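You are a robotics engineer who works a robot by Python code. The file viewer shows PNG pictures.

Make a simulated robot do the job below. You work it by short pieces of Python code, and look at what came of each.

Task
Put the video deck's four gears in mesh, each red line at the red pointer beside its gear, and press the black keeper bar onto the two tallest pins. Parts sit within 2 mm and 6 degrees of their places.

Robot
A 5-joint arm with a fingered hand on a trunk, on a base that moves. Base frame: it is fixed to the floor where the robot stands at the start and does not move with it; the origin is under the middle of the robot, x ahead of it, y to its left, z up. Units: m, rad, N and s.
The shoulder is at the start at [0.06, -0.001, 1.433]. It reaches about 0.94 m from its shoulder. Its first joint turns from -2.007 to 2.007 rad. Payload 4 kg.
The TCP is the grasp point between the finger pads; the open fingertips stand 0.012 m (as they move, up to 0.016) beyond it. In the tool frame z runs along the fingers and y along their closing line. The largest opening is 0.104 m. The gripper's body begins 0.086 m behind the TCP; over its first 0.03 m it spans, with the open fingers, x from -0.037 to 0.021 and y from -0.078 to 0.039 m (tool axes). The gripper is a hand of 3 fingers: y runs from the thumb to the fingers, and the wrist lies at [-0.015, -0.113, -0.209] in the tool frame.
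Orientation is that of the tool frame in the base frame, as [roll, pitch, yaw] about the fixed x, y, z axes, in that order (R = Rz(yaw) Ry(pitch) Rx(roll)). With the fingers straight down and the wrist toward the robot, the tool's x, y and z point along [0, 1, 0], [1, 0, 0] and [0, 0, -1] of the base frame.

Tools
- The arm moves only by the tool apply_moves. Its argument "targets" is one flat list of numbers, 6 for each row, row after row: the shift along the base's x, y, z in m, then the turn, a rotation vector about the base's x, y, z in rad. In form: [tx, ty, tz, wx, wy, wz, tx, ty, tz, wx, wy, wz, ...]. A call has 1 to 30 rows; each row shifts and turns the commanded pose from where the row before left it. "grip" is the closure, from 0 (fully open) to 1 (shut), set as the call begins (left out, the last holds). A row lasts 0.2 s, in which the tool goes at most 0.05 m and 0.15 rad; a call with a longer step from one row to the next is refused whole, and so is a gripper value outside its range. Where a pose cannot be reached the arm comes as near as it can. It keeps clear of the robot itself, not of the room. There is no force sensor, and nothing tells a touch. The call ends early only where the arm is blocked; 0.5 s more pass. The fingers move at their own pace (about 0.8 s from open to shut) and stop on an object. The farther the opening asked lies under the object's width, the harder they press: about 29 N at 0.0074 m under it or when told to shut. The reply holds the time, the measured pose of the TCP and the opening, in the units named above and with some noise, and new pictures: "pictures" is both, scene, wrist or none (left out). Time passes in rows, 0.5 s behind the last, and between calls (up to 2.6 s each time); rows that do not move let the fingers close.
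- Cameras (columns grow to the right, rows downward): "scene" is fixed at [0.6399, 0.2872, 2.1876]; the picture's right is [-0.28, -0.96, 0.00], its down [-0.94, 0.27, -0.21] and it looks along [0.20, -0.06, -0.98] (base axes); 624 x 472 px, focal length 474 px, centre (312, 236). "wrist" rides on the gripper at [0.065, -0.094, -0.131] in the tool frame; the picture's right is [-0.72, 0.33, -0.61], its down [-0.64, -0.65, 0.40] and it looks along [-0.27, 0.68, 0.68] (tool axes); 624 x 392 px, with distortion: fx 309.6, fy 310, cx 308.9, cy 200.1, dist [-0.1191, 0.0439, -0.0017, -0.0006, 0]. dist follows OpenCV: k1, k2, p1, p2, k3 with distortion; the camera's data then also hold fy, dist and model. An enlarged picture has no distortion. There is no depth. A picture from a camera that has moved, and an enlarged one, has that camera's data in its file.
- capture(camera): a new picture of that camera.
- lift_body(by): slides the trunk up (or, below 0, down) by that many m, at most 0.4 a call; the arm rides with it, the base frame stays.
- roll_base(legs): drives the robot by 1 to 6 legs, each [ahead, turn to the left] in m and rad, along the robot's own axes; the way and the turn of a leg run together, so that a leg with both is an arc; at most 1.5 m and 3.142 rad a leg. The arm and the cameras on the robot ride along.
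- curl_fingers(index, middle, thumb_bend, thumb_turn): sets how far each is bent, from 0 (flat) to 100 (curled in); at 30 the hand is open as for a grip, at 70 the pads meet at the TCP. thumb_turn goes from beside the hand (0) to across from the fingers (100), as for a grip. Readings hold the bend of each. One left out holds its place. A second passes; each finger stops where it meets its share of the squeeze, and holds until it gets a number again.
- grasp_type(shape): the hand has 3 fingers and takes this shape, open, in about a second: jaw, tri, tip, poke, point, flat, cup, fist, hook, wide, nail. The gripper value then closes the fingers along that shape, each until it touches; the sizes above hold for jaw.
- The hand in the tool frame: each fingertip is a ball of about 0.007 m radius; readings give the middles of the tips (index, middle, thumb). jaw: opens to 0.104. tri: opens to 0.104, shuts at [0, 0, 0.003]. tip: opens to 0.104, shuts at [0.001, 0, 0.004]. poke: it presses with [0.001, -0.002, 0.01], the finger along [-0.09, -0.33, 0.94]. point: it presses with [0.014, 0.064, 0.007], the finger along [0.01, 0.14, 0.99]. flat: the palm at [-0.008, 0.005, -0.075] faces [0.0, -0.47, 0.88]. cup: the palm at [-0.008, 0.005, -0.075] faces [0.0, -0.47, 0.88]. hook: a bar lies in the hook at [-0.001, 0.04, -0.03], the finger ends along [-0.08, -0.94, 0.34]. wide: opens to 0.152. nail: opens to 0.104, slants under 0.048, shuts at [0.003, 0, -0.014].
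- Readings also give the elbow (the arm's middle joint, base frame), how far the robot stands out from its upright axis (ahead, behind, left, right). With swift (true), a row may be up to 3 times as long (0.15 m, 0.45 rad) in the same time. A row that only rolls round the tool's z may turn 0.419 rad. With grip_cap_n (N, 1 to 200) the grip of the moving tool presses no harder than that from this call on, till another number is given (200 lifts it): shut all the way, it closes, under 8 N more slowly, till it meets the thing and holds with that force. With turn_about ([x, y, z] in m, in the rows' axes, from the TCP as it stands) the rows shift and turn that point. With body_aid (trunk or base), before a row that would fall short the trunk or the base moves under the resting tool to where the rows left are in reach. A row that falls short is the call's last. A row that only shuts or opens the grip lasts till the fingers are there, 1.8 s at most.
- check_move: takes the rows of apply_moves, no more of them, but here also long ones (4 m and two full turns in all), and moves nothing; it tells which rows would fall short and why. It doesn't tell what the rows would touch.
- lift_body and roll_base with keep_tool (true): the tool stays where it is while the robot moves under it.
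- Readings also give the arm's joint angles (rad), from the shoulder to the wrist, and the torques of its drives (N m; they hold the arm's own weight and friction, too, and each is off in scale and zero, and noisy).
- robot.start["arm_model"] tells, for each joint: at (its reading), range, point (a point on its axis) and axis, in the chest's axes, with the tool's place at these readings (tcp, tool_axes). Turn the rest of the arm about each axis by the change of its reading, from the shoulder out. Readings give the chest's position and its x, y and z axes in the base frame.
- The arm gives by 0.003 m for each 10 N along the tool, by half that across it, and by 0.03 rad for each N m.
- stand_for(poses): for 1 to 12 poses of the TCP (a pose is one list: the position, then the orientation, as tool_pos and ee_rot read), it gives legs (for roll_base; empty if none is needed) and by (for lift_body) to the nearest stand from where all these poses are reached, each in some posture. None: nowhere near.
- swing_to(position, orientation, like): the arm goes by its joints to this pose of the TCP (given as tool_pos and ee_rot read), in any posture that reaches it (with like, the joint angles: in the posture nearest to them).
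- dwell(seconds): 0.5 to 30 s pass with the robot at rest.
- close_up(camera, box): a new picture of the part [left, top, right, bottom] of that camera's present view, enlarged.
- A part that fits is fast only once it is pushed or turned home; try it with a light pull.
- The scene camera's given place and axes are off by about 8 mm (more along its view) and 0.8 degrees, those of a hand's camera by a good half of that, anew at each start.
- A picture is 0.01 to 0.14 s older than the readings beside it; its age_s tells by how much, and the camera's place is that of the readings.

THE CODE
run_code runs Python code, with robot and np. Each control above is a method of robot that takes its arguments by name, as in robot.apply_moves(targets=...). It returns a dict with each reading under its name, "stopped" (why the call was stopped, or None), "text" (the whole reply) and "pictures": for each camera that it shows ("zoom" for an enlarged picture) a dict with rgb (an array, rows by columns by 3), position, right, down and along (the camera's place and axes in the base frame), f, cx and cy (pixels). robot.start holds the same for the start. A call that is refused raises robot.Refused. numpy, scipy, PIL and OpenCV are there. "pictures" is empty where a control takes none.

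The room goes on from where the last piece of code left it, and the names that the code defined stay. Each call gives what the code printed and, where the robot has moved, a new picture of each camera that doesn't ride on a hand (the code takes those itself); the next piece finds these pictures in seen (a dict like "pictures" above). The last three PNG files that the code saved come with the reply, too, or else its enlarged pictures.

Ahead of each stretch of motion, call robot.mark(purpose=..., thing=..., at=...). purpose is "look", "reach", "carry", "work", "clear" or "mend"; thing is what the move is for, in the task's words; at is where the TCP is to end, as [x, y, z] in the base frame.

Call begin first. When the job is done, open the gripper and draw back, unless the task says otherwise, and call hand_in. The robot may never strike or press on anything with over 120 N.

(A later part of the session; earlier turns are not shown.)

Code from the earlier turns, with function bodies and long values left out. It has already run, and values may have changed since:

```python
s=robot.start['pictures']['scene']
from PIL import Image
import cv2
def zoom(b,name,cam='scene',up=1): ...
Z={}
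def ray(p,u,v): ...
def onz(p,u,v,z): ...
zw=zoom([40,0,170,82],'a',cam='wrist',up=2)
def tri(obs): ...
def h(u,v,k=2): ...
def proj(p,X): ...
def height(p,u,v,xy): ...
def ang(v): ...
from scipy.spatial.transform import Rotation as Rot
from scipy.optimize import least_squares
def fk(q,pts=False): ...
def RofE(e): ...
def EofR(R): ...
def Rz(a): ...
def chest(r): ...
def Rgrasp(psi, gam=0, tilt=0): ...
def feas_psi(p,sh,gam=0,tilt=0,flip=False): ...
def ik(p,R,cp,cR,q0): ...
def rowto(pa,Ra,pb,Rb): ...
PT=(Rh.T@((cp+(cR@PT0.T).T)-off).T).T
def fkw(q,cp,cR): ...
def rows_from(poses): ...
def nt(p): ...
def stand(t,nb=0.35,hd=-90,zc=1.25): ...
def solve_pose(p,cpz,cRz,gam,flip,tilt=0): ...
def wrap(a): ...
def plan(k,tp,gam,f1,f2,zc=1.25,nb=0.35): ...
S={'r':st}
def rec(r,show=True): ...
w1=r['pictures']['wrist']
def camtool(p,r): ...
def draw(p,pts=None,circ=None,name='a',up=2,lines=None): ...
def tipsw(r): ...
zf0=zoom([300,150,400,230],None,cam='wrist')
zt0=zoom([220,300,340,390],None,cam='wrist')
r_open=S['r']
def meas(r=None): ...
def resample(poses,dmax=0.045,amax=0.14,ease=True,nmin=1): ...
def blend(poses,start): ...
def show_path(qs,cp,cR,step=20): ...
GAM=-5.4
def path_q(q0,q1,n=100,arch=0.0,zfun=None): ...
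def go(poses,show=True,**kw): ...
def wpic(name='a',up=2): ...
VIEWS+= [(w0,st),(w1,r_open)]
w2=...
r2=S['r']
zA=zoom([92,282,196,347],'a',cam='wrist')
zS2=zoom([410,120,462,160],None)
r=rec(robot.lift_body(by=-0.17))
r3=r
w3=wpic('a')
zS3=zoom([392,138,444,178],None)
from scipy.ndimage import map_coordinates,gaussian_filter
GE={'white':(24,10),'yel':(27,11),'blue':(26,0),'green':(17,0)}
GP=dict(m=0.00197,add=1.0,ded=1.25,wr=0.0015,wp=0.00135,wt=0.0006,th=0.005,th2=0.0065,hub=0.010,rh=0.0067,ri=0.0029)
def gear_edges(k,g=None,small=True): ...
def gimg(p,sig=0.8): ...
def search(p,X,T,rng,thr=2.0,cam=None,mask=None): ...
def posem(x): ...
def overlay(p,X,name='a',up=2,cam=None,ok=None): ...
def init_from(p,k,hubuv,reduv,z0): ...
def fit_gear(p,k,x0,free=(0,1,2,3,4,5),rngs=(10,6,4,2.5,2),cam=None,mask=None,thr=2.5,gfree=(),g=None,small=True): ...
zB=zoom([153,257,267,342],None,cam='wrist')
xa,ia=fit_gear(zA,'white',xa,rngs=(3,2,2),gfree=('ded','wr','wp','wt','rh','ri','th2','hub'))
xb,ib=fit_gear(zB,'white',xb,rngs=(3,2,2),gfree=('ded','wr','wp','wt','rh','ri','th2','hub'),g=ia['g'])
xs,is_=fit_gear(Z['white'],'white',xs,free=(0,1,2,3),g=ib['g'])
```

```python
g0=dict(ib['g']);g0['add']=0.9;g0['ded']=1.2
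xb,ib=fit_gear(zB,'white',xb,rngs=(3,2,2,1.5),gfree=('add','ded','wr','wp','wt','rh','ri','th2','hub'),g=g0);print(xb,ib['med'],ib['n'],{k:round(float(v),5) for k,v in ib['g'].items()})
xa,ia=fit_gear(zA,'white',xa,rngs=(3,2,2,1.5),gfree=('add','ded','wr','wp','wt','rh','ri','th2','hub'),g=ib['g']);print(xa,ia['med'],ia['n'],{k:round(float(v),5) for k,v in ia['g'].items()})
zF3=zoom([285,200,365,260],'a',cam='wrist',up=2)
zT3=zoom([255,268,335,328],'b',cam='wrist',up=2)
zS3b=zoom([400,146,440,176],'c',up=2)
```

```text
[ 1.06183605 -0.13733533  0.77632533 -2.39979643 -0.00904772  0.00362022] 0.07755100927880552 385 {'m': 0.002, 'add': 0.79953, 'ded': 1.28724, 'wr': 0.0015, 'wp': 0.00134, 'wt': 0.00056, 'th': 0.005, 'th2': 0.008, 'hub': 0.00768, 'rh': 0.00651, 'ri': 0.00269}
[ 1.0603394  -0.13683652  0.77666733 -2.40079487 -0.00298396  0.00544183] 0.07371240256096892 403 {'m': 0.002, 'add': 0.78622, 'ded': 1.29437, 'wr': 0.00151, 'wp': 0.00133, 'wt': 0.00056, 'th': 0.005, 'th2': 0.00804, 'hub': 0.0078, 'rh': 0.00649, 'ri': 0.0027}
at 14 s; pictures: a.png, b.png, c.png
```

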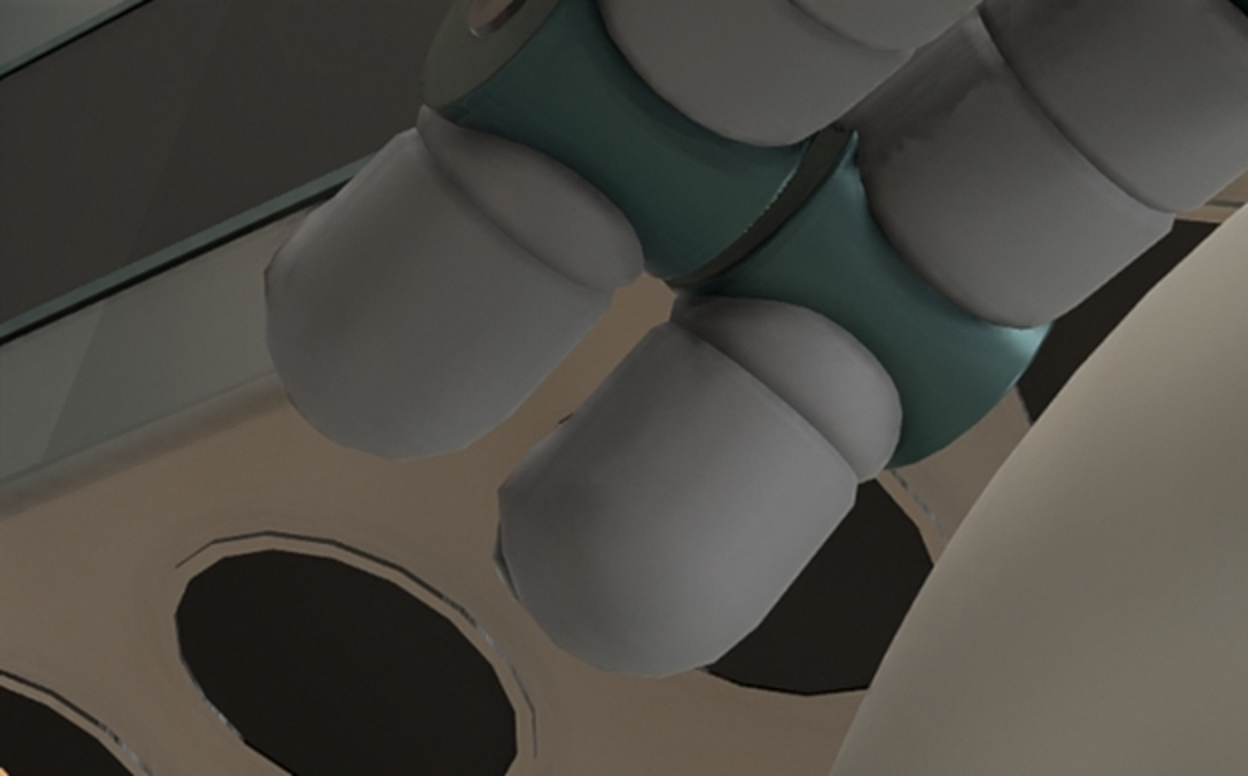

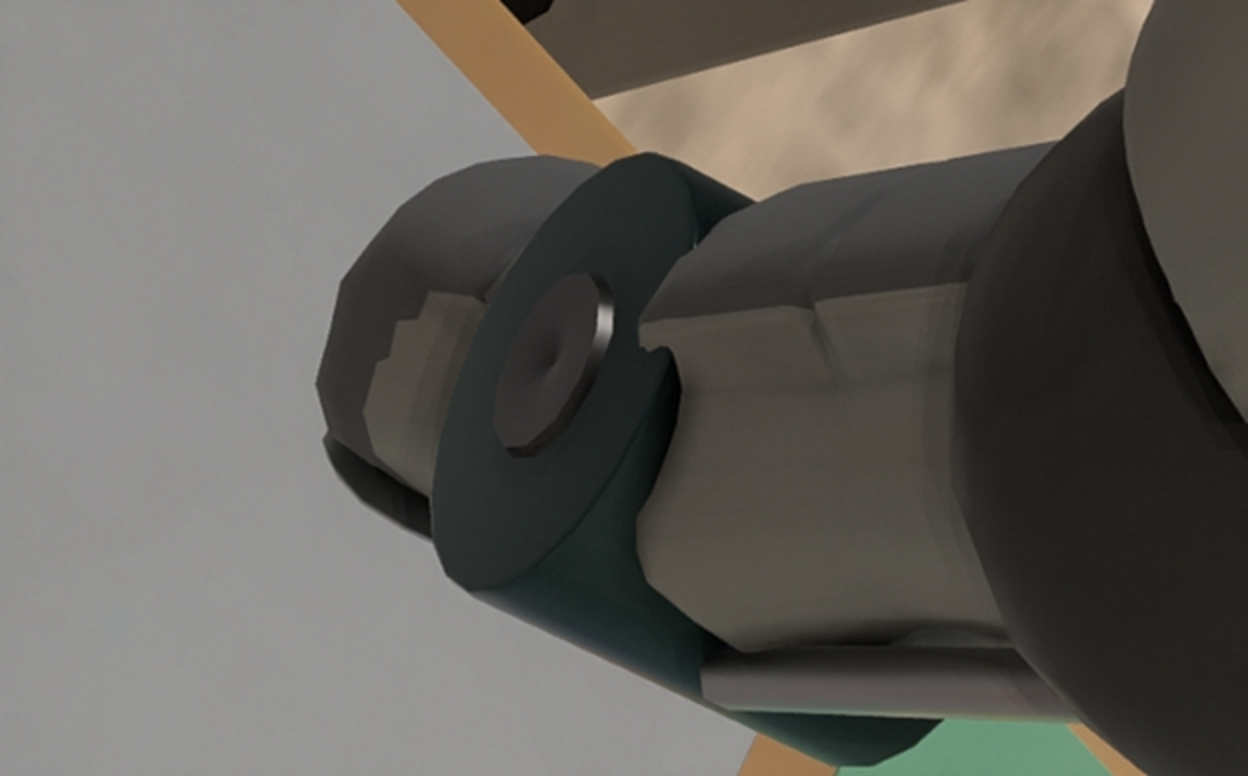

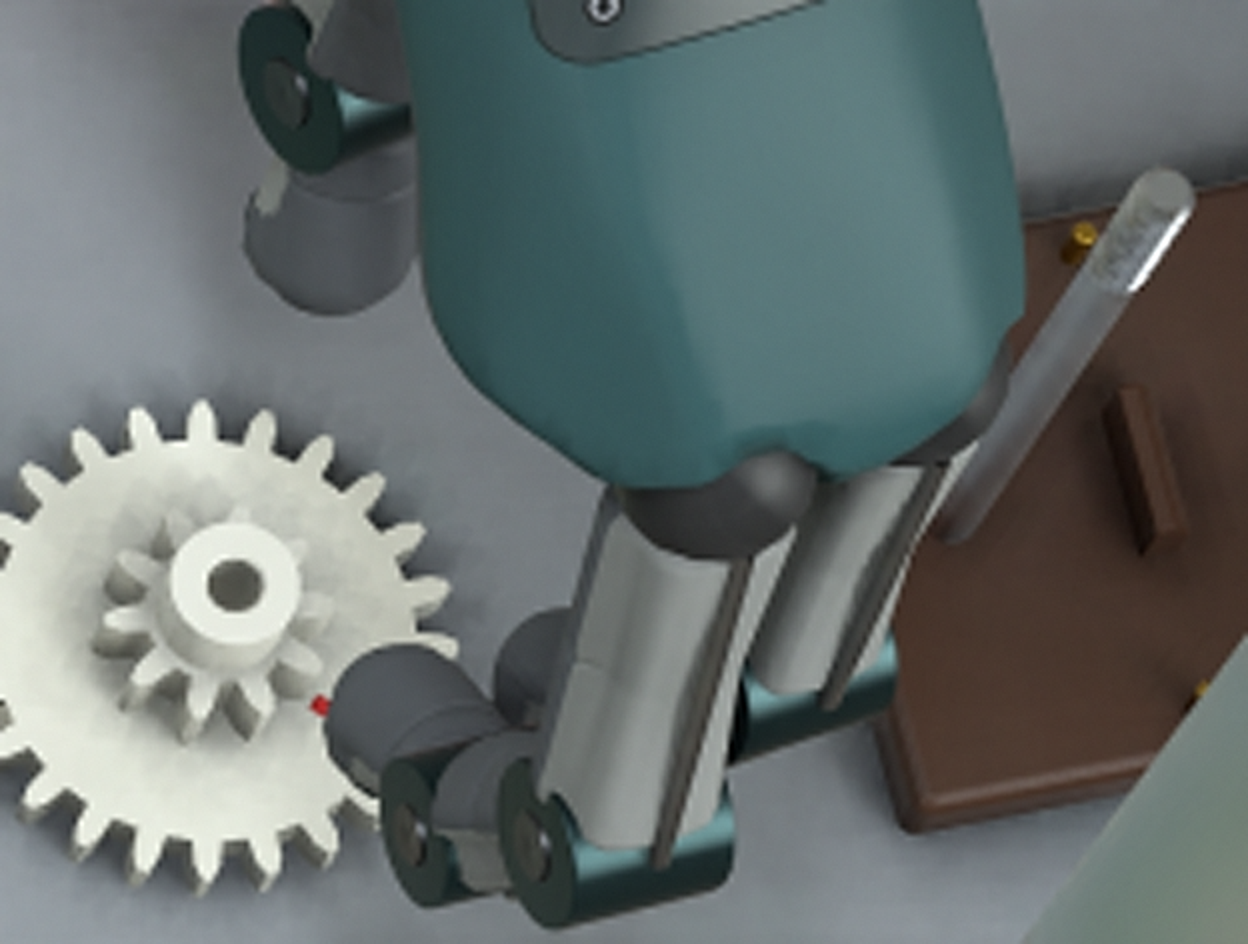

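```python
GP.update(add=0.8,ded=1.29,wr=0.0015,wp=0.00134,wt=0.00056,th2=0.008,hub=0.0078,rh=0.0065,ri=0.0027)
def camR(p):
    C=np.array([p['right'],p['down'],p['along']],float).T;u,_,v=np.linalg.svd(C);return u@v
ct=[camtool(p,r) for p,r in VIEWS]
CT_t=np.mean([c[0] for c in ct],0);CT_R=Rot.from_matrix([c[1] for c in ct]).mean().as_matrix()
print(CT_t,len(ct))
def toolof(p):
    R=camR(p)@CT_R.T;return np.array(p['position'])-R@CT_t,R
CAL={'w':np.zeros(6),'s':np.zeros(6)}
def iswrist(p): return p['position'][2]<2.0
def cor(p,cal=None):
    c=(cal or CAL)['w' if iswrist(p) else 's'];C=camR(p);C2=C@Rot.from_rotvec(c[3:]).as_matrix()
    o={k:v for k,v in p.items() if k not in('rgb','_g')}
    o.update(position=np.array(p['position'])+C@c[:3],right=C2[:,0],down=C2[:,1],along=C2[:,2]);return o
def tipw(wp,r,i): t,R=toolof(wp);return t+R@np.array(r['fingertips'][i])
BALL=[(zF3,w3,r3,0,[(265,290),(270,345),(290,400),(325,435),(360,452),(405,461),(455,450)]),
(zF3,w3,r3,1,[(500,490),(503,550),(522,605),(560,648),(605,668),(655,677),(705,665)]),
(zT3,w3,r3,2,[(317,385),(340,285),(400,208),(440,178),(490,161)]),
(zf0,w1,r_open,0,[(285,375),(295,335),(310,313),(290,415),(320,455),(345,470),(385,477)]),
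(zf0,w1,r_open,1,[(442,500),(440,545),(447,580),(480,612),(520,626),(565,623)]),
(zt0,w1,r_open,2,[(323,480),(323,555),(340,595),(340,420)]),
(zS3b,w3,r3,2,[(244,235),(258,275),(290,303),(332,316),(375,305)]),
(zS3b,w3,r3,1,[(327,720),(335,683),(360,657),(400,644),(440,652)]),
(zS3b,w3,r3,0,[(495,675),(505,640),(530,615),(565,607)]),
(zS2,w2,r2,2,[(243,215),(255,248),(285,272),(325,282),(365,270)]),
(zS2,w2,r2,1,[(314,630),(322,598),(345,572),(385,560),(420,570)]),
(zS2,w2,r2,0,[(459,590),(470,560),(495,538),(525,531)])]
def ballres(cal,rad):
    out=[]
    for z,wp,r,i,uvs in BALL:
        c=cor(z,cal);X=tipw(wp,r,i);o=[]
        for uv in uvs:
            a,d=ray(c,*h(*uv));o.append(np.linalg.norm(np.cross(X-a,d))-rad[int(i==2)])
        out.append(np.array(o))
    return out
# gear observations, reduced to a few exact pseudo points per view
def pseudo(p,k,x,cam=None):
    ht=GP['th']+GP['hub']+(GP['th2'] if GE[k][1] else 0);ra=GE[k][0]*0.001
    Xl=np.array([[ra*np.cos(a),ra*np.sin(a),GP['th']] for a in np.arange(6)*np.pi/3]+[[0,0,ht]])
    t,R=posem(x);return Xl,proj(cam or p,t+Xl@R.T)
xa,ia=fit_gear(zA,'white',xa,rngs=(2,1.5));xb,ib=fit_gear(zB,'white',xb,rngs=(2,1.5));xs,is_=fit_gear(Z['white'],'white',xs,rngs=(3,2,2));print(xa,xb,xs)
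GOBS=[(zA,*pseudo(zA,'white',xa),0.4),(zB,*pseudo(zB,'white',xb),0.4),(Z['white'],*pseudo(Z['white'],'white',xs),1.0)]
def resid(v,detail=False):
    cal={'w':v[:6],'s':v[6:12]};rad=v[12:14];t,R=posem(np.r_[v[14:18],0,0])
    b=ballres(cal,rad);g=[]
    for j,(p,Xl,uv,sg) in enumerate(GOBS):
        dx=v[18+3*j:21+3*j] if iswrist(p) else 0
        g.append((proj(cor(p,cal),t+dx+Xl@R.T)-uv).ravel()/sg)
    far=(proj(cor(zw,cal),t+[0,0,0.0208])-np.array(h(853,480)))/2
    pri=np.r_[v[:3]/0.003,v[3:6]/0.006,v[6:8]/0.008,v[8]/0.016,v[9:12]/0.011,(rad-0.007)/0.0005,v[18:]/0.0003]
    if detail: return b,g,far
    return np.r_[np.concatenate(b)/0.0006,np.concatenate(g),far,pri]
v0=np.r_[np.zeros(12),0.007,0.007,xb[:4],np.zeros(6)]
sol=least_squares(resid,v0,x_scale=1e-3);v=sol.x;sd=np.sqrt(np.diag(np.linalg.inv(sol.jac.T@sol.jac)))
np.set_printoptions(suppress=True,linewidth=170)
print((v*1e3).round(2));print((sd*1e3).round(2))
b,g,far=resid(v,True)
for x in b: print((x*1e3).round(2))
for x in g: print(x.round(2))
print(far)
```

```text
[ 0.06431043 -0.09343803 -0.13169871] 4
[ 1.06028172 -0.13678844  0.77639646 -2.40079509 -0.00352264  0.00479615] [ 1.06183335 -0.137333    0.7763192  -2.39979548 -0.00890062  0.00380271] [ 1.05975726e+00 -1.43235006e-01  7.70014954e-01 -2.40522146e+00
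 -1.73762159e-03  5.62683340e-03]
[   -1.68    -1.56    -6.17   -10.5     -0.6     -0.79    -1.26    -1.44    -4.08     5.06    -2.64    -0.12     6.93     8.22  1067.78  -139.39   779.47 -2406.6
    -0.21     0.57     0.08     0.01    -0.49    -0.21]
[0.31 0.38 0.46 1.54 1.22 1.62 2.95 3.16 3.89 1.93 1.68 3.29 0.16 0.16 0.29 0.28 0.44 2.01 0.24 0.24 0.27 0.23 0.21 0.27]
[ 0.   -0.24 -0.06 -0.04 -0.05  0.04 -0.03]
[ 0.19 -0.36 -0.45 -0.41 -0.44 -0.12  0.11]
[0.44 0.2  0.07 0.2  0.21]
[ 0.12  0.32  0.43  0.07 -0.14 -0.18 -0.2 ]
[-0.72 -0.53  0.22  0.56  0.9   1.28]
[0.06 0.46 0.53 0.03]
[0.1  0.08 0.02 0.32 0.35]
[ 0.35  0.2  -0.21 -0.59 -0.63]
[-0.01  0.22  0.27 -0.08]
[-0.13 -0.42 -0.72 -0.3   0.25]
[ 0.38  0.11 -0.1  -0.27 -0.21]
[-0.09  0.05  0.14  0.1 ]
[-0.01 -0.21 -0.23  0.06 -0.21  0.12 -0.03 -0.06  0.17 -0.25  0.21 -0.33 -0.32  0.39]
[ 0.28  0.36 -0.2   0.31 -0.29 -0.2   0.19 -0.28  0.9  -0.1   0.9   0.06 -1.21  0.07]
[ 0.05  0.44  0.29  0.19  0.18 -0.16 -0.17 -0.27 -0.41 -0.02 -0.3   0.34  0.03  0.01]
[0.88104612 0.84042561]
at 14 s; pictures: none, as the robot has not moved
```

```python
CAL={'w':v[:6].copy(),'s':v[6:12].copy()}
GW=np.r_[v[14:18],0,0]
HUBT=np.array([-0.0027,0.001,0.0038])   # tool point that goes to the hub top
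def htop(k): return GP['th']+GP['hub']+(GP['th2'] if GE[k][1] else 0)
def grasp_pose(top,gam,flip,tilt=0,pt=HUBT):
    cp,cR=chest(S['r']);sh=cp+cR@PT[1];p=np.array(top,float)
    for i in range(3):
        psi=feas_psi(p,sh,gam,tilt,flip);R=Rgrasp(psi,gam,tilt);p=top-R@pt
    return p,R
def line(a,b,n,ease=True):
    ts=np.linspace(0,1,n+1)
    if ease and n>=3: ts=0.5*ts+0.5*(1-np.cos(np.pi*ts))/2
    rv=Rot.from_matrix(b[1]@a[1].T).as_rotvec()
    return [(a[0]+(b[0]-a[0])*t,Rot.from_rotvec(rv*t).as_matrix()@a[1]) for t in ts]
cur=toolof(w3);print(cur[0],EofR(cur[1]))
tg=grasp_pose(GW[:3]+[0,0,htop('white')+0.018],GAM,True);print(tg[0],EofR(tg[1]))
print(ik(*tg,*chest(S['r']),S['r']['joint angles']))
robot.mark(purpose='reach',thing='white gear',at=[float(x) for x in tg[0]-[0,0,0.018]])
r4=go(line(cur,tg,4),grip=0.77);w4=wpic('a')
def camerr(w,tg):
    t,R=toolof(w);print('cam-derived',t.round(4),'err mm',((t-tg[0])*1e3).round(2),'deg',np.degrees(Rot.from_matrix(R@tg[1].T).as_rotvec()).round(2))
camerr(w4,tg)
def box(p,X,half,asp=None):
    c=cor(p);u,vv=proj(c,X);H,W=p['rgb'].shape[:2];asp=asp or H/W
    l=int(np.clip(u-half,0,W-2*half));t=int(np.clip(vv-half*asp,0,H-2*half*asp))
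    return [l,t,l+int(2*half),t+int(round(2*half*asp))]
zC=zoom(box(w4,GW[:3]+[0,0,0.012],90),None,cam='wrist')
zS4=zoom(box(s,GW[:3]+[0,0,0.025],20),None)
def drawc(z,wp,r,name,X=None):
    c=cor(z);c['rgb']=z['rgb'];draw(c,pts=X,circ=[(tipw(wp,r,i),0.007) for i in range(3)],name=name)
Xg=lambda k,x:(posem(x)[0]+gear_edges(k)[0]@posem(x)[1].T)
drawc(zC,w4,r4,'b',Xg('white',GW));drawc(zS4,w4,r4,'c',Xg('white',GW))
```

```text
[ 1.05088843 -0.13787604  0.87906317] [-3.13752437  0.09034551 -1.53429794]
[ 1.06886569 -0.14240583  0.8217965 ] [ 3.14159265  0.09424778 -1.54390861]
(array([-1.5040092 ,  1.29714885,  0.        ,  1.29230016,  0.        ,  1.20337669,  2.98570324]), np.float64(2.8151216482717778e-05))
t 15.2 pos [ 1.0702 -0.1418  0.8215] err mm [ 1.3  0.6 -0.3] rot err deg [0.26 0.44 0.21] w 0.0222
  q [-1.506, 1.312, 0.0, 1.274, 0.0, 1.213, 2.983] tq [-0.05, -28.84, 0.32, -3.86, -0.08, 0.58, 0.02] tips [[0.0052, 0.0193, 0.0036], [-0.011, 0.0178, 0.0042], [0.0005, -0.0191, 0.0027]] [61.0, 61.0, 62.0, 100.0]
cam-derived [ 1.0682 -0.1418  0.8204] err mm [-0.71  0.6  -1.35] deg [0.23 0.37 0.22]
at 15 s; pictures: scene, a.png, b.png, c.png
```

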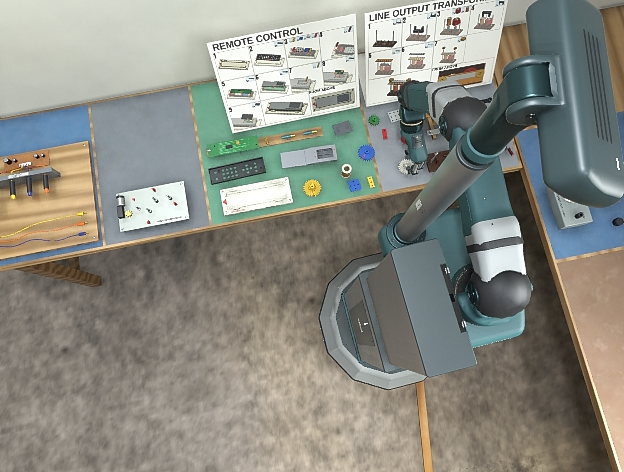

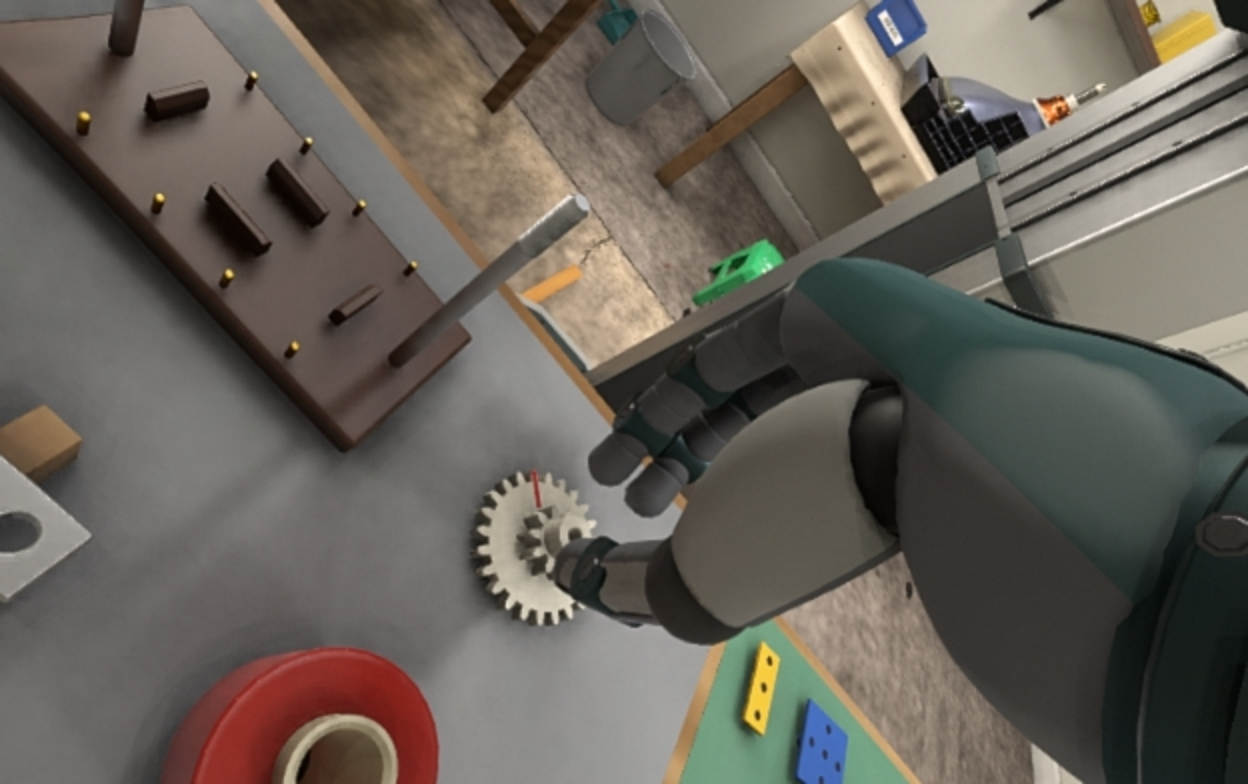

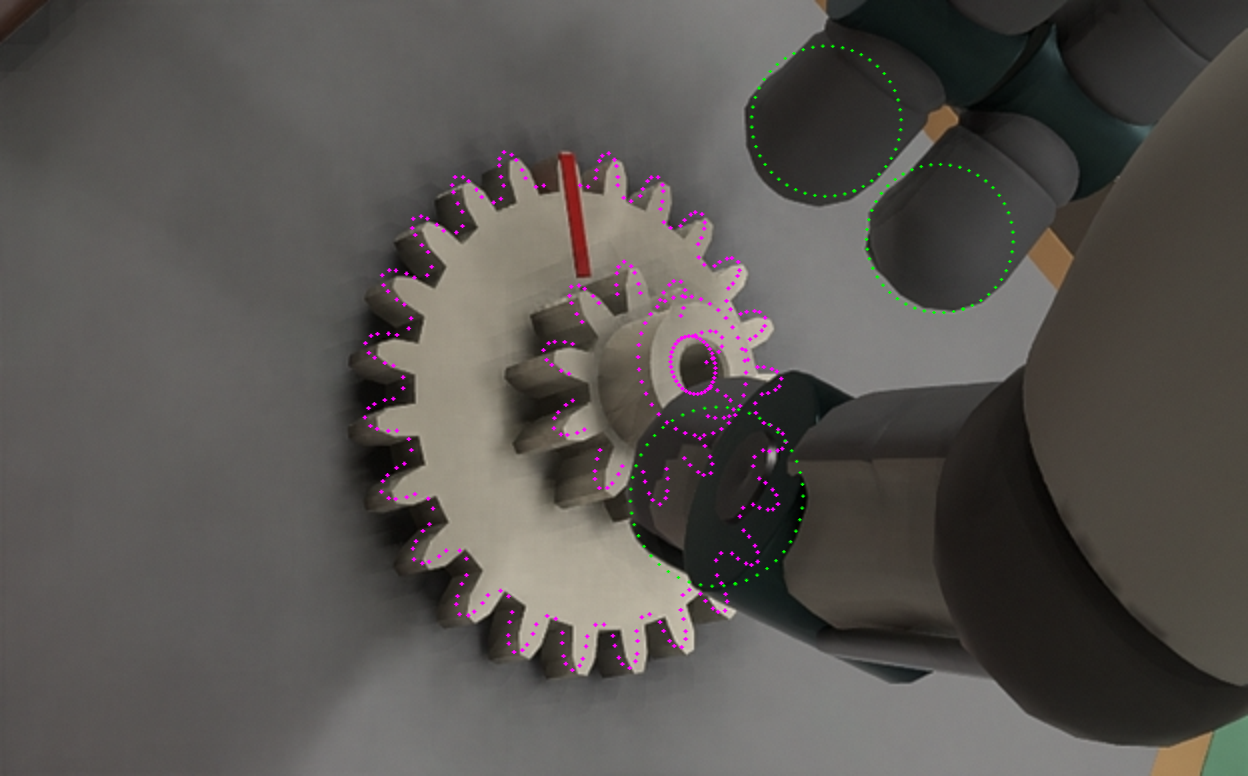

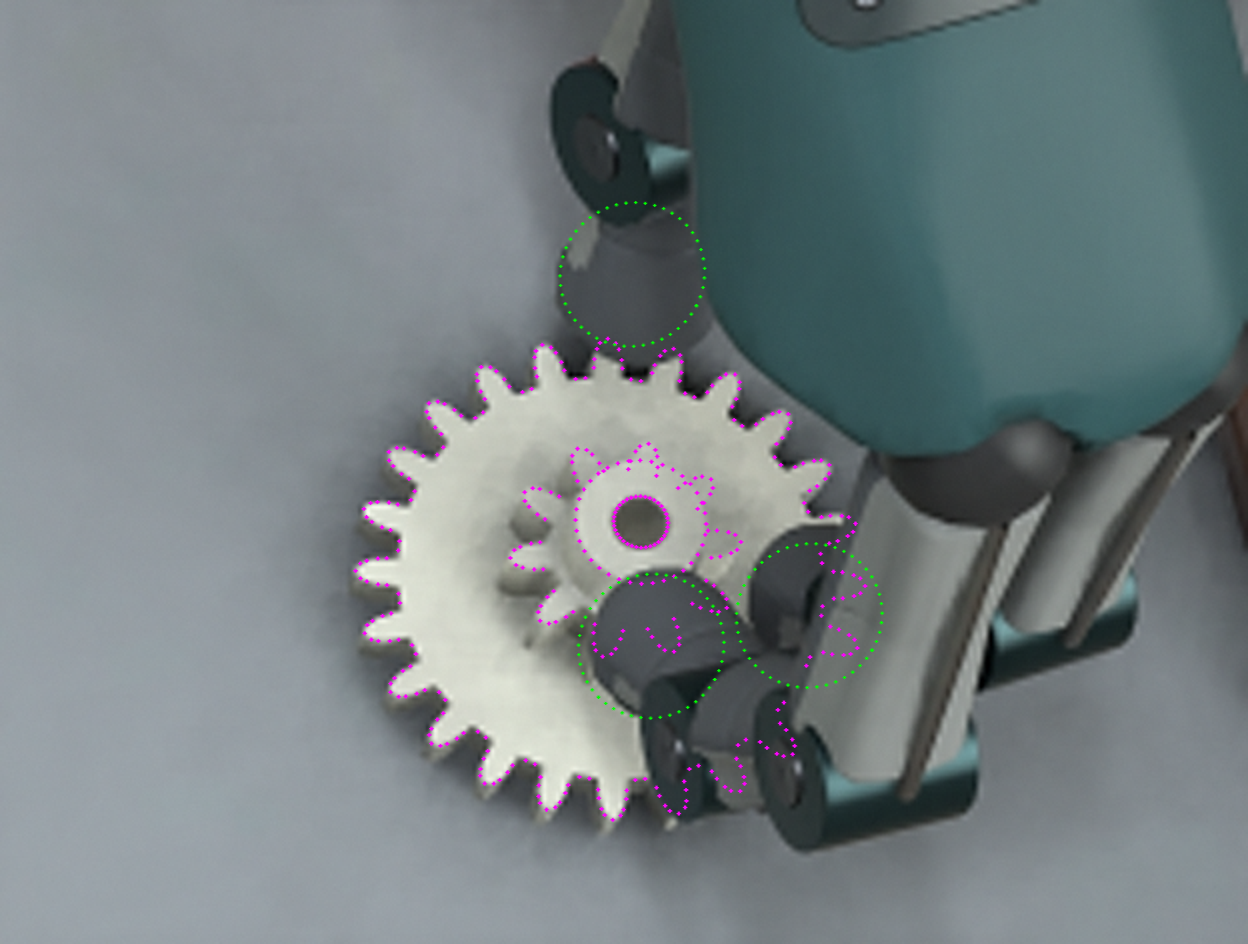

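```python
def polymask(polys,k=2):
    from matplotlib.path import Path
    return lambda uv:~np.any([Path(np.array(P_)/k).contains_points(uv) for P_ in polys],0)
try:
    import matplotlib
except Exception as e:
    print(e)
    def polymask(polys,k=2):
        return lambda uv:np.array([all(cv2.pointPolygonTest((np.array(P_)/k).astype(np.float32),(float(a),float(b)),False)<0 for P_ in polys) for a,b in uv])
mC=polymask([[(620,520),(635,440),(680,385),(790,360),(1248,360),(1248,776),(760,660),(680,590)]])
cC=cor(zC)
xc,ic=fit_gear(zC,'white',GW,free=(0,1,2,3),cam=cC,mask=mC);xc,ic=fit_gear(zC,'white',xc,rngs=(2,1.5),cam=cC,mask=mC);print(xc,ic['med'],ic['n'],GW)
overlay(zC,ic['X'],'a',cam=cC,ok=ic['ok'])
GOBS.append((zC,*pseudo(zC,'white',xc,cC),0.4))
BALL+=[(zC,w4,r4,0,[(745,108),(748,145),(762,178),(790,200),(820,207),(850,200)]),(zC,w4,r4,1,[(868,225),(871,258),(887,290),(915,308),(945,313),(980,303)]),
(zC,w4,r4,2,[(628,500),(636,455),(660,412),(690,387),(725,377)]),
(zS4,w4,r4,2,[(556,280),(568,322),(600,349),(640,359),(680,350),(708,325)]),(zS4,w4,r4,1,[(591,645),(597,612),(625,578),(662,568),(700,577)]),(zS4,w4,r4,0,[(749,595),(757,560),(785,533),(820,524)])]
WV=[w1,w2,w3,w4];FR=[r_open,r3,r4]
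def vidx(p): return [i for i,w in enumerate(WV) if np.allclose(w['position'],p['position'])][0]
def resid(v,detail=False):
    cal={'w':v[:6],'s':v[6:12]};rad=v[12:14];t,R=posem(np.r_[v[14:18],0,0]);dv=v[18:30].reshape(4,3);df=v[30:57].reshape(3,3,3);dr=v[57:69].reshape(4,3)
    def wc(p):
        c=cor(p,cal)
        if iswrist(p):
            i=vidx(p);tt=toolof(WV[i])[0];Rd=Rot.from_rotvec(dr[i]).as_matrix()
            c['position']=tt+dv[i]+Rd@(c['position']-tt)
            for k in('right','down','along'): c[k]=Rd@c[k]
        return c
    b=[]
    for z,wp,r,i,uvs in BALL:
        j=vidx(wp);tt,RR=toolof(wp);RR=Rot.from_rotvec(dr[j]).as_matrix()@RR
        fi=[n for n,x in enumerate(FR) if x['fingertips']==r['fingertips']][0]
        X=tt+dv[j]+RR@(np.array(r['fingertips'][i])+df[fi,i]);c=wc(z)
        U=np.array([h(*uv) for uv in uvs]);d=c['along']+np.outer((U[:,0]-c['cx'])/c['f'],c['right'])+np.outer((U[:,1]-c['cy'])/c['f'],c['down']);d/=np.linalg.norm(d,axis=1)[:,None]
        b.append(np.linalg.norm(np.cross(X-c['position'],d),axis=1)-rad[int(i==2)])
    g=[(proj(wc(p),t+Xl@R.T)-uv).ravel()/sg for p,Xl,uv,sg in GOBS]
    far=(proj(cor(zw,cal),t+[0,0,0.0208])-np.array(h(853,480)))/3
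    pri=np.r_[v[:3]/0.003,v[3:6]/0.006,v[6:8]/0.008,v[8]/0.016,v[9:12]/0.011,(rad-0.007)/0.0005,dv.ravel()/0.0005,df.ravel()/0.0006,dr.ravel()/0.0015]
    if detail: return b,g,far
    return np.r_[np.concatenate(b)/0.0004,np.concatenate(g),far,pri]
v0=np.r_[v[:18],np.zeros(51)]
sol=least_squares(resid,v0,x_scale=1e-3);v=sol.x;COV=np.linalg.inv(sol.jac.T@sol.jac);sd=np.sqrt(np.diag(COV))
print((v[:18]*1e3).round(2));print((sd[:18]*1e3).round(2));print((v[18:30]*1e3).reshape(4,3).round(2));print((v[30:57]*1e3).reshape(3,9).round(2));print((v[57:]*1e3).reshape(4,3).round(2))
print(sol.cost*2,len(sol.fun))
CAL={'w':v[:6].copy(),'s':v[6:12].copy()}
xc,ic=fit_gear(zC,'white',xc,rngs=(8,4,2,1.5),cam=cor(zC),mask=mC);print(xc,ic['med'],ic['n'])
t4,R4=toolof(w4);t,R=posem(xc);print('hub top in tool',R4.T@(t+R@[0,0,htop('white')]-t4),'world rel',t+R@[0,0,htop('white')]-(t4+R4@HUBT))
```

```text
No module named 'matplotlib'
[ 1.06744104 -0.13804073  0.77918592 -2.40806947 -0.00388303 -0.00445085] 0.0768350383449202 282 [ 1.06778417 -0.13938819  0.77946745 -2.40660383  0.          0.        ]
[   -2.44    -0.96    -6.25    -7.49     1.96    -4.27     0.9     -4.05    -7.97     2.61    -4.92     0.01     7.1      8.3   1067.39  -138.62   779.17 -2403.52]
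[0.38 0.48 0.38 1.98 1.38 2.09 3.34 3.52 4.06 2.29 1.95 3.69 0.15 0.16 0.43 0.42 0.45 2.68]
[[-0.    0.   -0.  ]
 [ 0.34 -0.21 -0.11]
 [-0.31  0.92  0.04]
 [-0.02 -0.62  0.11]]
[[ 0.39  0.2  -0.05 -0.7  -0.3  -0.08 -0.01 -0.47  0.11]
 [ 0.13  0.18 -0.01 -0.18  0.6   0.09  0.28 -0.07  0.03]
 [ 0.25 -1.06  0.24 -0.06  0.19  0.1  -0.5   0.87 -0.3 ]]
[[ 0.   -0.   -0.  ]
 [-1.39 -0.28 -0.19]
 [ 1.26 -0.17 -0.37]
 [ 0.11  0.44  0.67]]
49.96901742828513 219
[ 1.06741857 -0.13798616  0.77902502 -2.40465175 -0.00080316 -0.00186864] 0.0736715826944148 282
hub top in tool [-0.00181044  0.00052474  0.02090428] world rel [ 0.00034265  0.00080561 -0.01711161]
at 15 s; pictures: a.png
```

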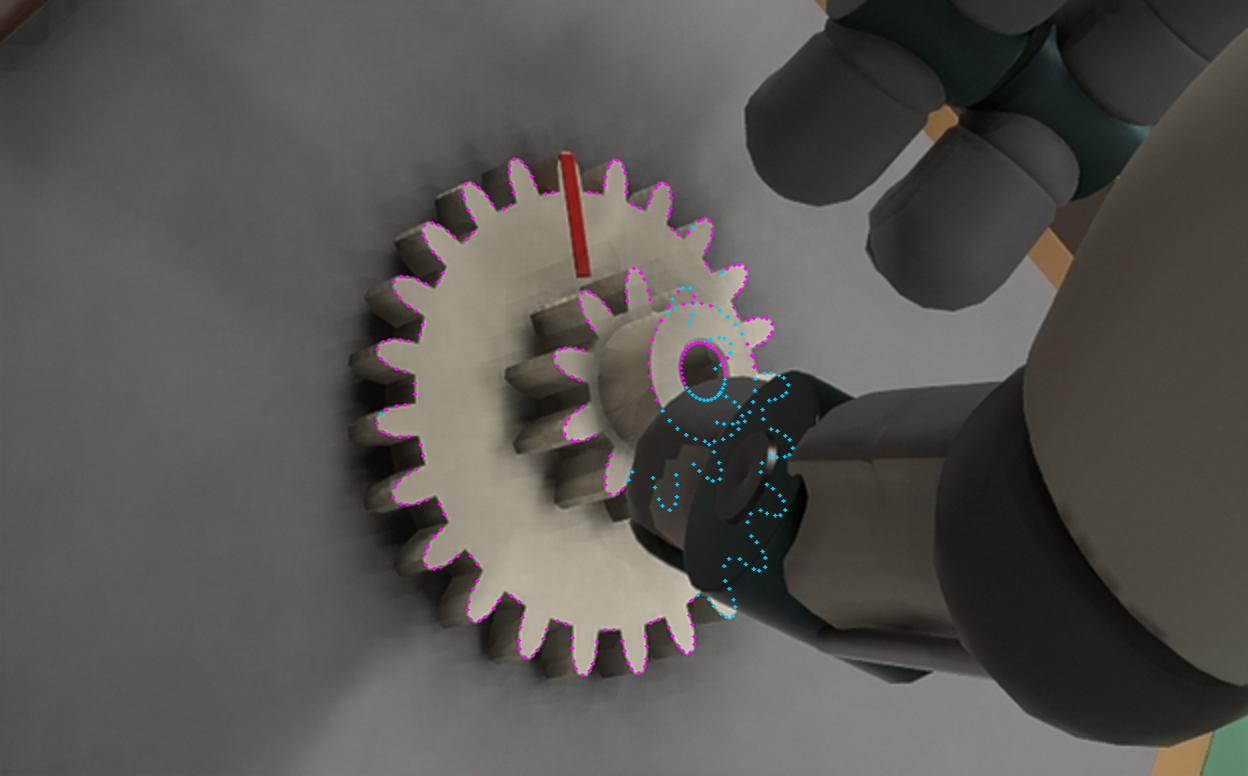

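```python
def shift(d,n=2,rot=None,about=None,**kw):
    p,R=S['cmd'];R2=R if rot is None else Rot.from_rotvec(np.radians(rot)).as_matrix()@R
    p2=p+np.array(d)
    if about is not None: p2=p2+R@about-R2@about
    return go(line((p,R),(p2,R2),n),**kw)
def fmask(z,wp,r,extra=0.0012):
    """hides what the fingers cover in a wrist picture (tool-frame capsules)"""
    c=cor(z);t,R=toolof(wp);tp=np.array(r['fingertips']);caps=[]
    for i,(dv,rad) in enumerate([([0.002,0.012,-0.016],0.0075),([0.0,0.012,-0.016],0.0075),([0,-0.010,-0.014],0.0095)]):
        caps.append((tp[i],tp[i]+dv,rad))
    caps.append((tp[2]+[0,-0.010,-0.014],np.array([-0.002,-0.036,-0.045]),0.0125))
    caps.append((np.array([-0.002,-0.034,-0.05]),np.array([-0.002,-0.028,-0.09]),0.021))
    def m(uv):
        d=c['along']+np.outer((uv[:,0]-c['cx'])/c['f'],c['right'])+np.outer((uv[:,1]-c['cy'])/c['f'],c['down']);d/=np.linalg.norm(d,axis=1)[:,None]
        ok=np.ones(len(uv),bool)
        for a,b,rad in caps:
            for f in np.linspace(0,1,7):
                X=t+R@(a+(b-a)*f);ok&=np.linalg.norm(np.cross(X-c['position'],d),axis=1)>rad+extra
        return ok
    return m
def look_gear(k,x0,name='b',half=90,rngs=(10,6,4,2.5,2),free=(0,1,2,3),wname=None):
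    w=wpic(wname);z=zoom(box(w,posem(x0)[0]+[0,0,0.010],half),None,cam='wrist');c=cor(z);m=fmask(z,w,S['r'])
    x,i=fit_gear(z,k,x0,free=free,rngs=rngs,cam=c,mask=m);x,i=fit_gear(z,k,x,rngs=(3,2,1.5),cam=c,mask=m)
    if name: overlay(z,i['X'],name,cam=c,ok=i['ok'])
    tt,Rt=toolof(w);t,R=posem(x);top=t+R@[0,0,htop(k)]
    print(k,'pos',x[:3].round(4),'yaw',np.degrees(x[3]).round(2),'tilt',np.degrees(x[4:]).round(2),'fit',round(i['med'],2),i['n'])
    print('  hub top in tool',(Rt.T@(top-tt)*1e3).round(2),'world rel to HUBT',((top-tt-Rt@HUBT)*1e3).round(2))
    return x,w,z
r5=shift([0.0003,0.0008,-0.0178],3)
x5,w5,z5=look_gear('white',xc);camerr(w5,S['cmd'])
zS5=zoom(box(s,GW[:3]+[0,0,0.02],20),None);drawc(zS5,w5,r5,'c')
```

```text
t 16.1 pos [ 1.0683 -0.142   0.8041] err mm [-0.9 -0.4  0.1] rot err deg [0.09 0.32 0.37] w 0.0222
  q [-1.508, 1.36, 0.0, 1.237, 0.0, 1.201, 2.983] tq [0.15, -29.53, 0.18, -3.67, -0.08, 0.55, -0.04] tips [[0.0052, 0.0193, 0.0036], [-0.0108, 0.0189, 0.0042], [0.0005, -0.0191, 0.0027]] [61.0, 61.0, 62.0, 100.0]
white pos [ 1.0668 -0.1384  0.7775] yaw -137.7 tilt [-0.06  0.06] fit 0.16 199
  hub top in tool [-3.1   0.65  4.16] world rel to HUBT [ 0.34  0.44 -0.32]
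cam-derived [ 1.0676 -0.1419  0.8021] err mm [-1.54 -0.28 -1.9 ] deg [0.2  0.24 0.3 ]
at 16 s; pictures: scene, b.png, c.png
```

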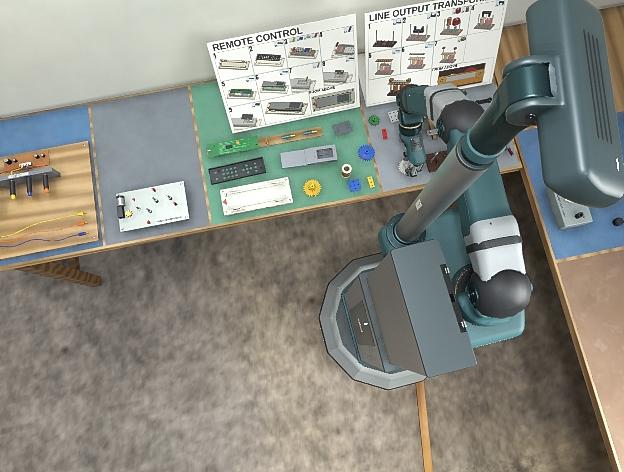

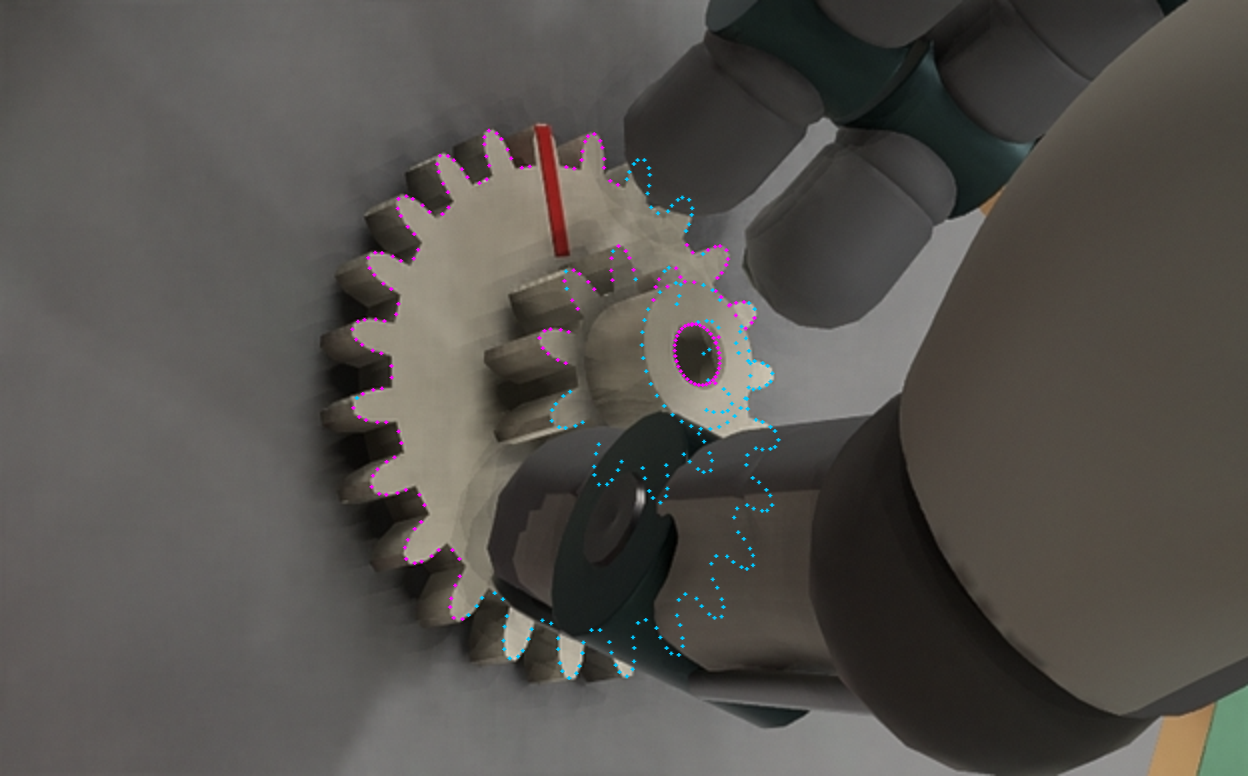

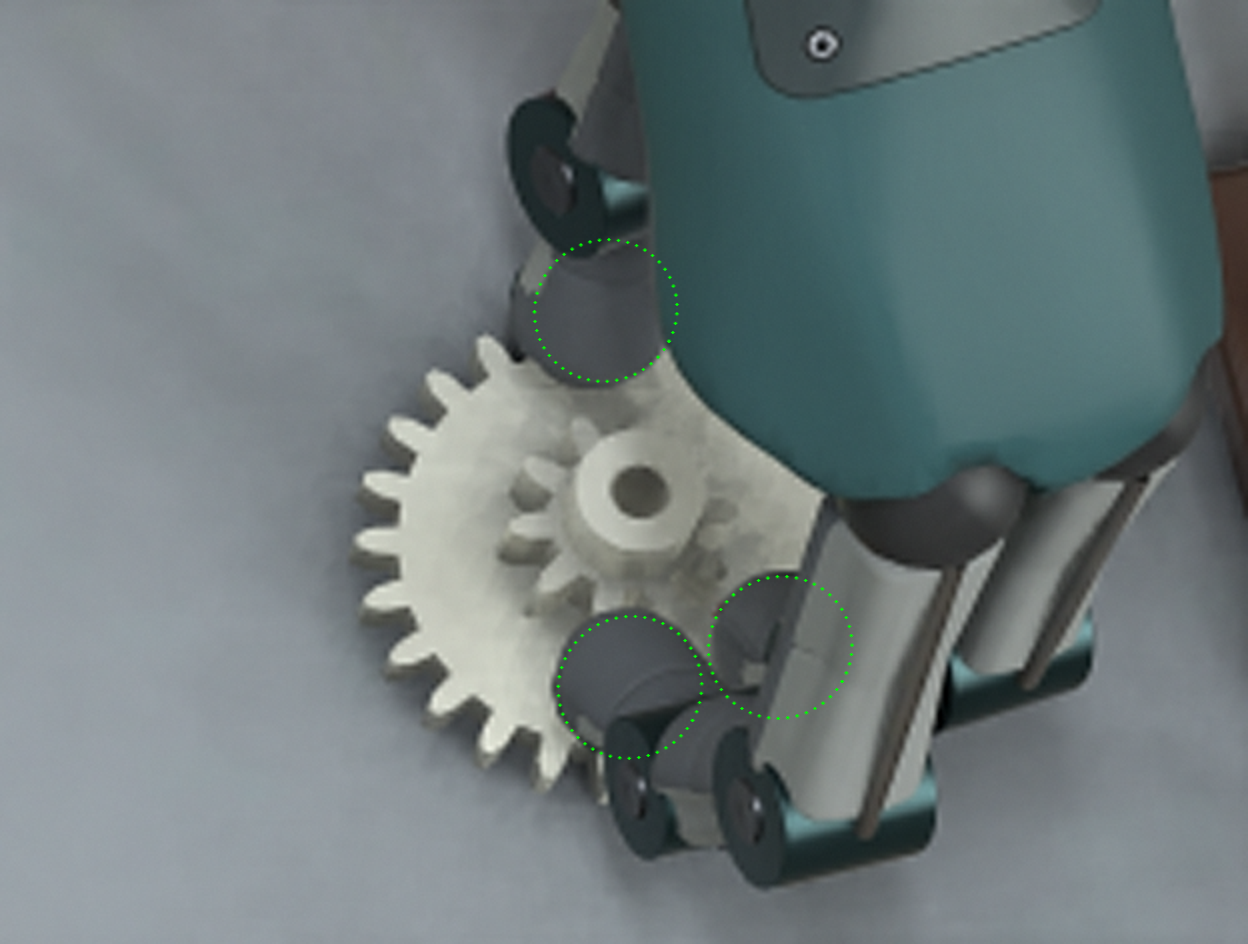

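```python
p,R=S['cmd'];p2=p+[0.0002,0.0003,-0.0013]
r6=go([(p,R),(p2,R),(p2,R),(p2,R),(p2,R)],grip=1.0,grip_cap_n=12)
print(r6['text'])
x6,w6,z6=look_gear('white',x5);camerr(w6,S['cmd'])
zS6=zoom(box(s,GW[:3]+[0,0,0.02],20),None);drawc(zS6,w6,r6,'c')
```

```text
t 17.4 pos [ 1.0691 -0.1422  0.8041] err mm [-0.3 -0.9  1.4] rot err deg [0.09 0.32 0.25] w 0.0052
  q [-1.508, 1.358, 0.0, 1.236, 0.0, 1.204, 2.985] tq [-0.5, -26.86, 0.45, -4.05, -0.12, 0.02, -0.08] tips [[0.0071, 0.0066, 0.0047], [-0.0108, 0.0134, 0.0036], [-0.0001, -0.0125, 0.003]] [68.0, 66.0, 67.0, 100.0]
t: 17.4
tool_pos: [1.0691, -0.1422, 0.8041]
ee_rot: [3.136, 0.096, -1.54]
width: 0.0052
shape: jaw
bend: [68.0, 66.0, 67.0, 100.0]
fingertips: [[0.0071, 0.0066, 0.0047], [-0.0108, 0.0134, 0.0036], [-0.0001, -0.0125, 0.003]]
joint angles: [-1.508, 1.358, 0.0, 1.236, 0.0, 1.204, 2.985]
joint torques: [-0.5, -26.86, 0.45, -4.05, -0.12, 0.02, -0.08]
elbow: [0.9662, -0.1216, 1.2977]
joints allow a turn about the tool's z of: [0.0, 0.0]
trunk travel left (down, up): [-0.776, 0.214]
robot x, y, heading: [0.635, -0.0292, -1.603]
stands out: [0.286, 0.286, 0.611, 0.326]
chest position: [0.6315, -0.0303, 1.2609]
chest axes: [[-0.0306, -0.9995, 0.0], [0.9995, -0.0306, 0.0001], [-0.0001, 0.0, 1.0]]
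white pos [ 1.0671 -0.1367  0.777 ] yaw -139.58 tilt [-1.67  1.36] fit 0.54 59
  hub top in tool [-4.2  -0.43  5.31] world rel to HUBT [ 1.38  1.68 -1.37]
cam-derived [ 1.0673 -0.1408  0.8027] err mm [-2.04  0.48 -0.04] deg [0.14 0.32 0.24]
at 17 s; pictures: scene, b.png, c.png
```

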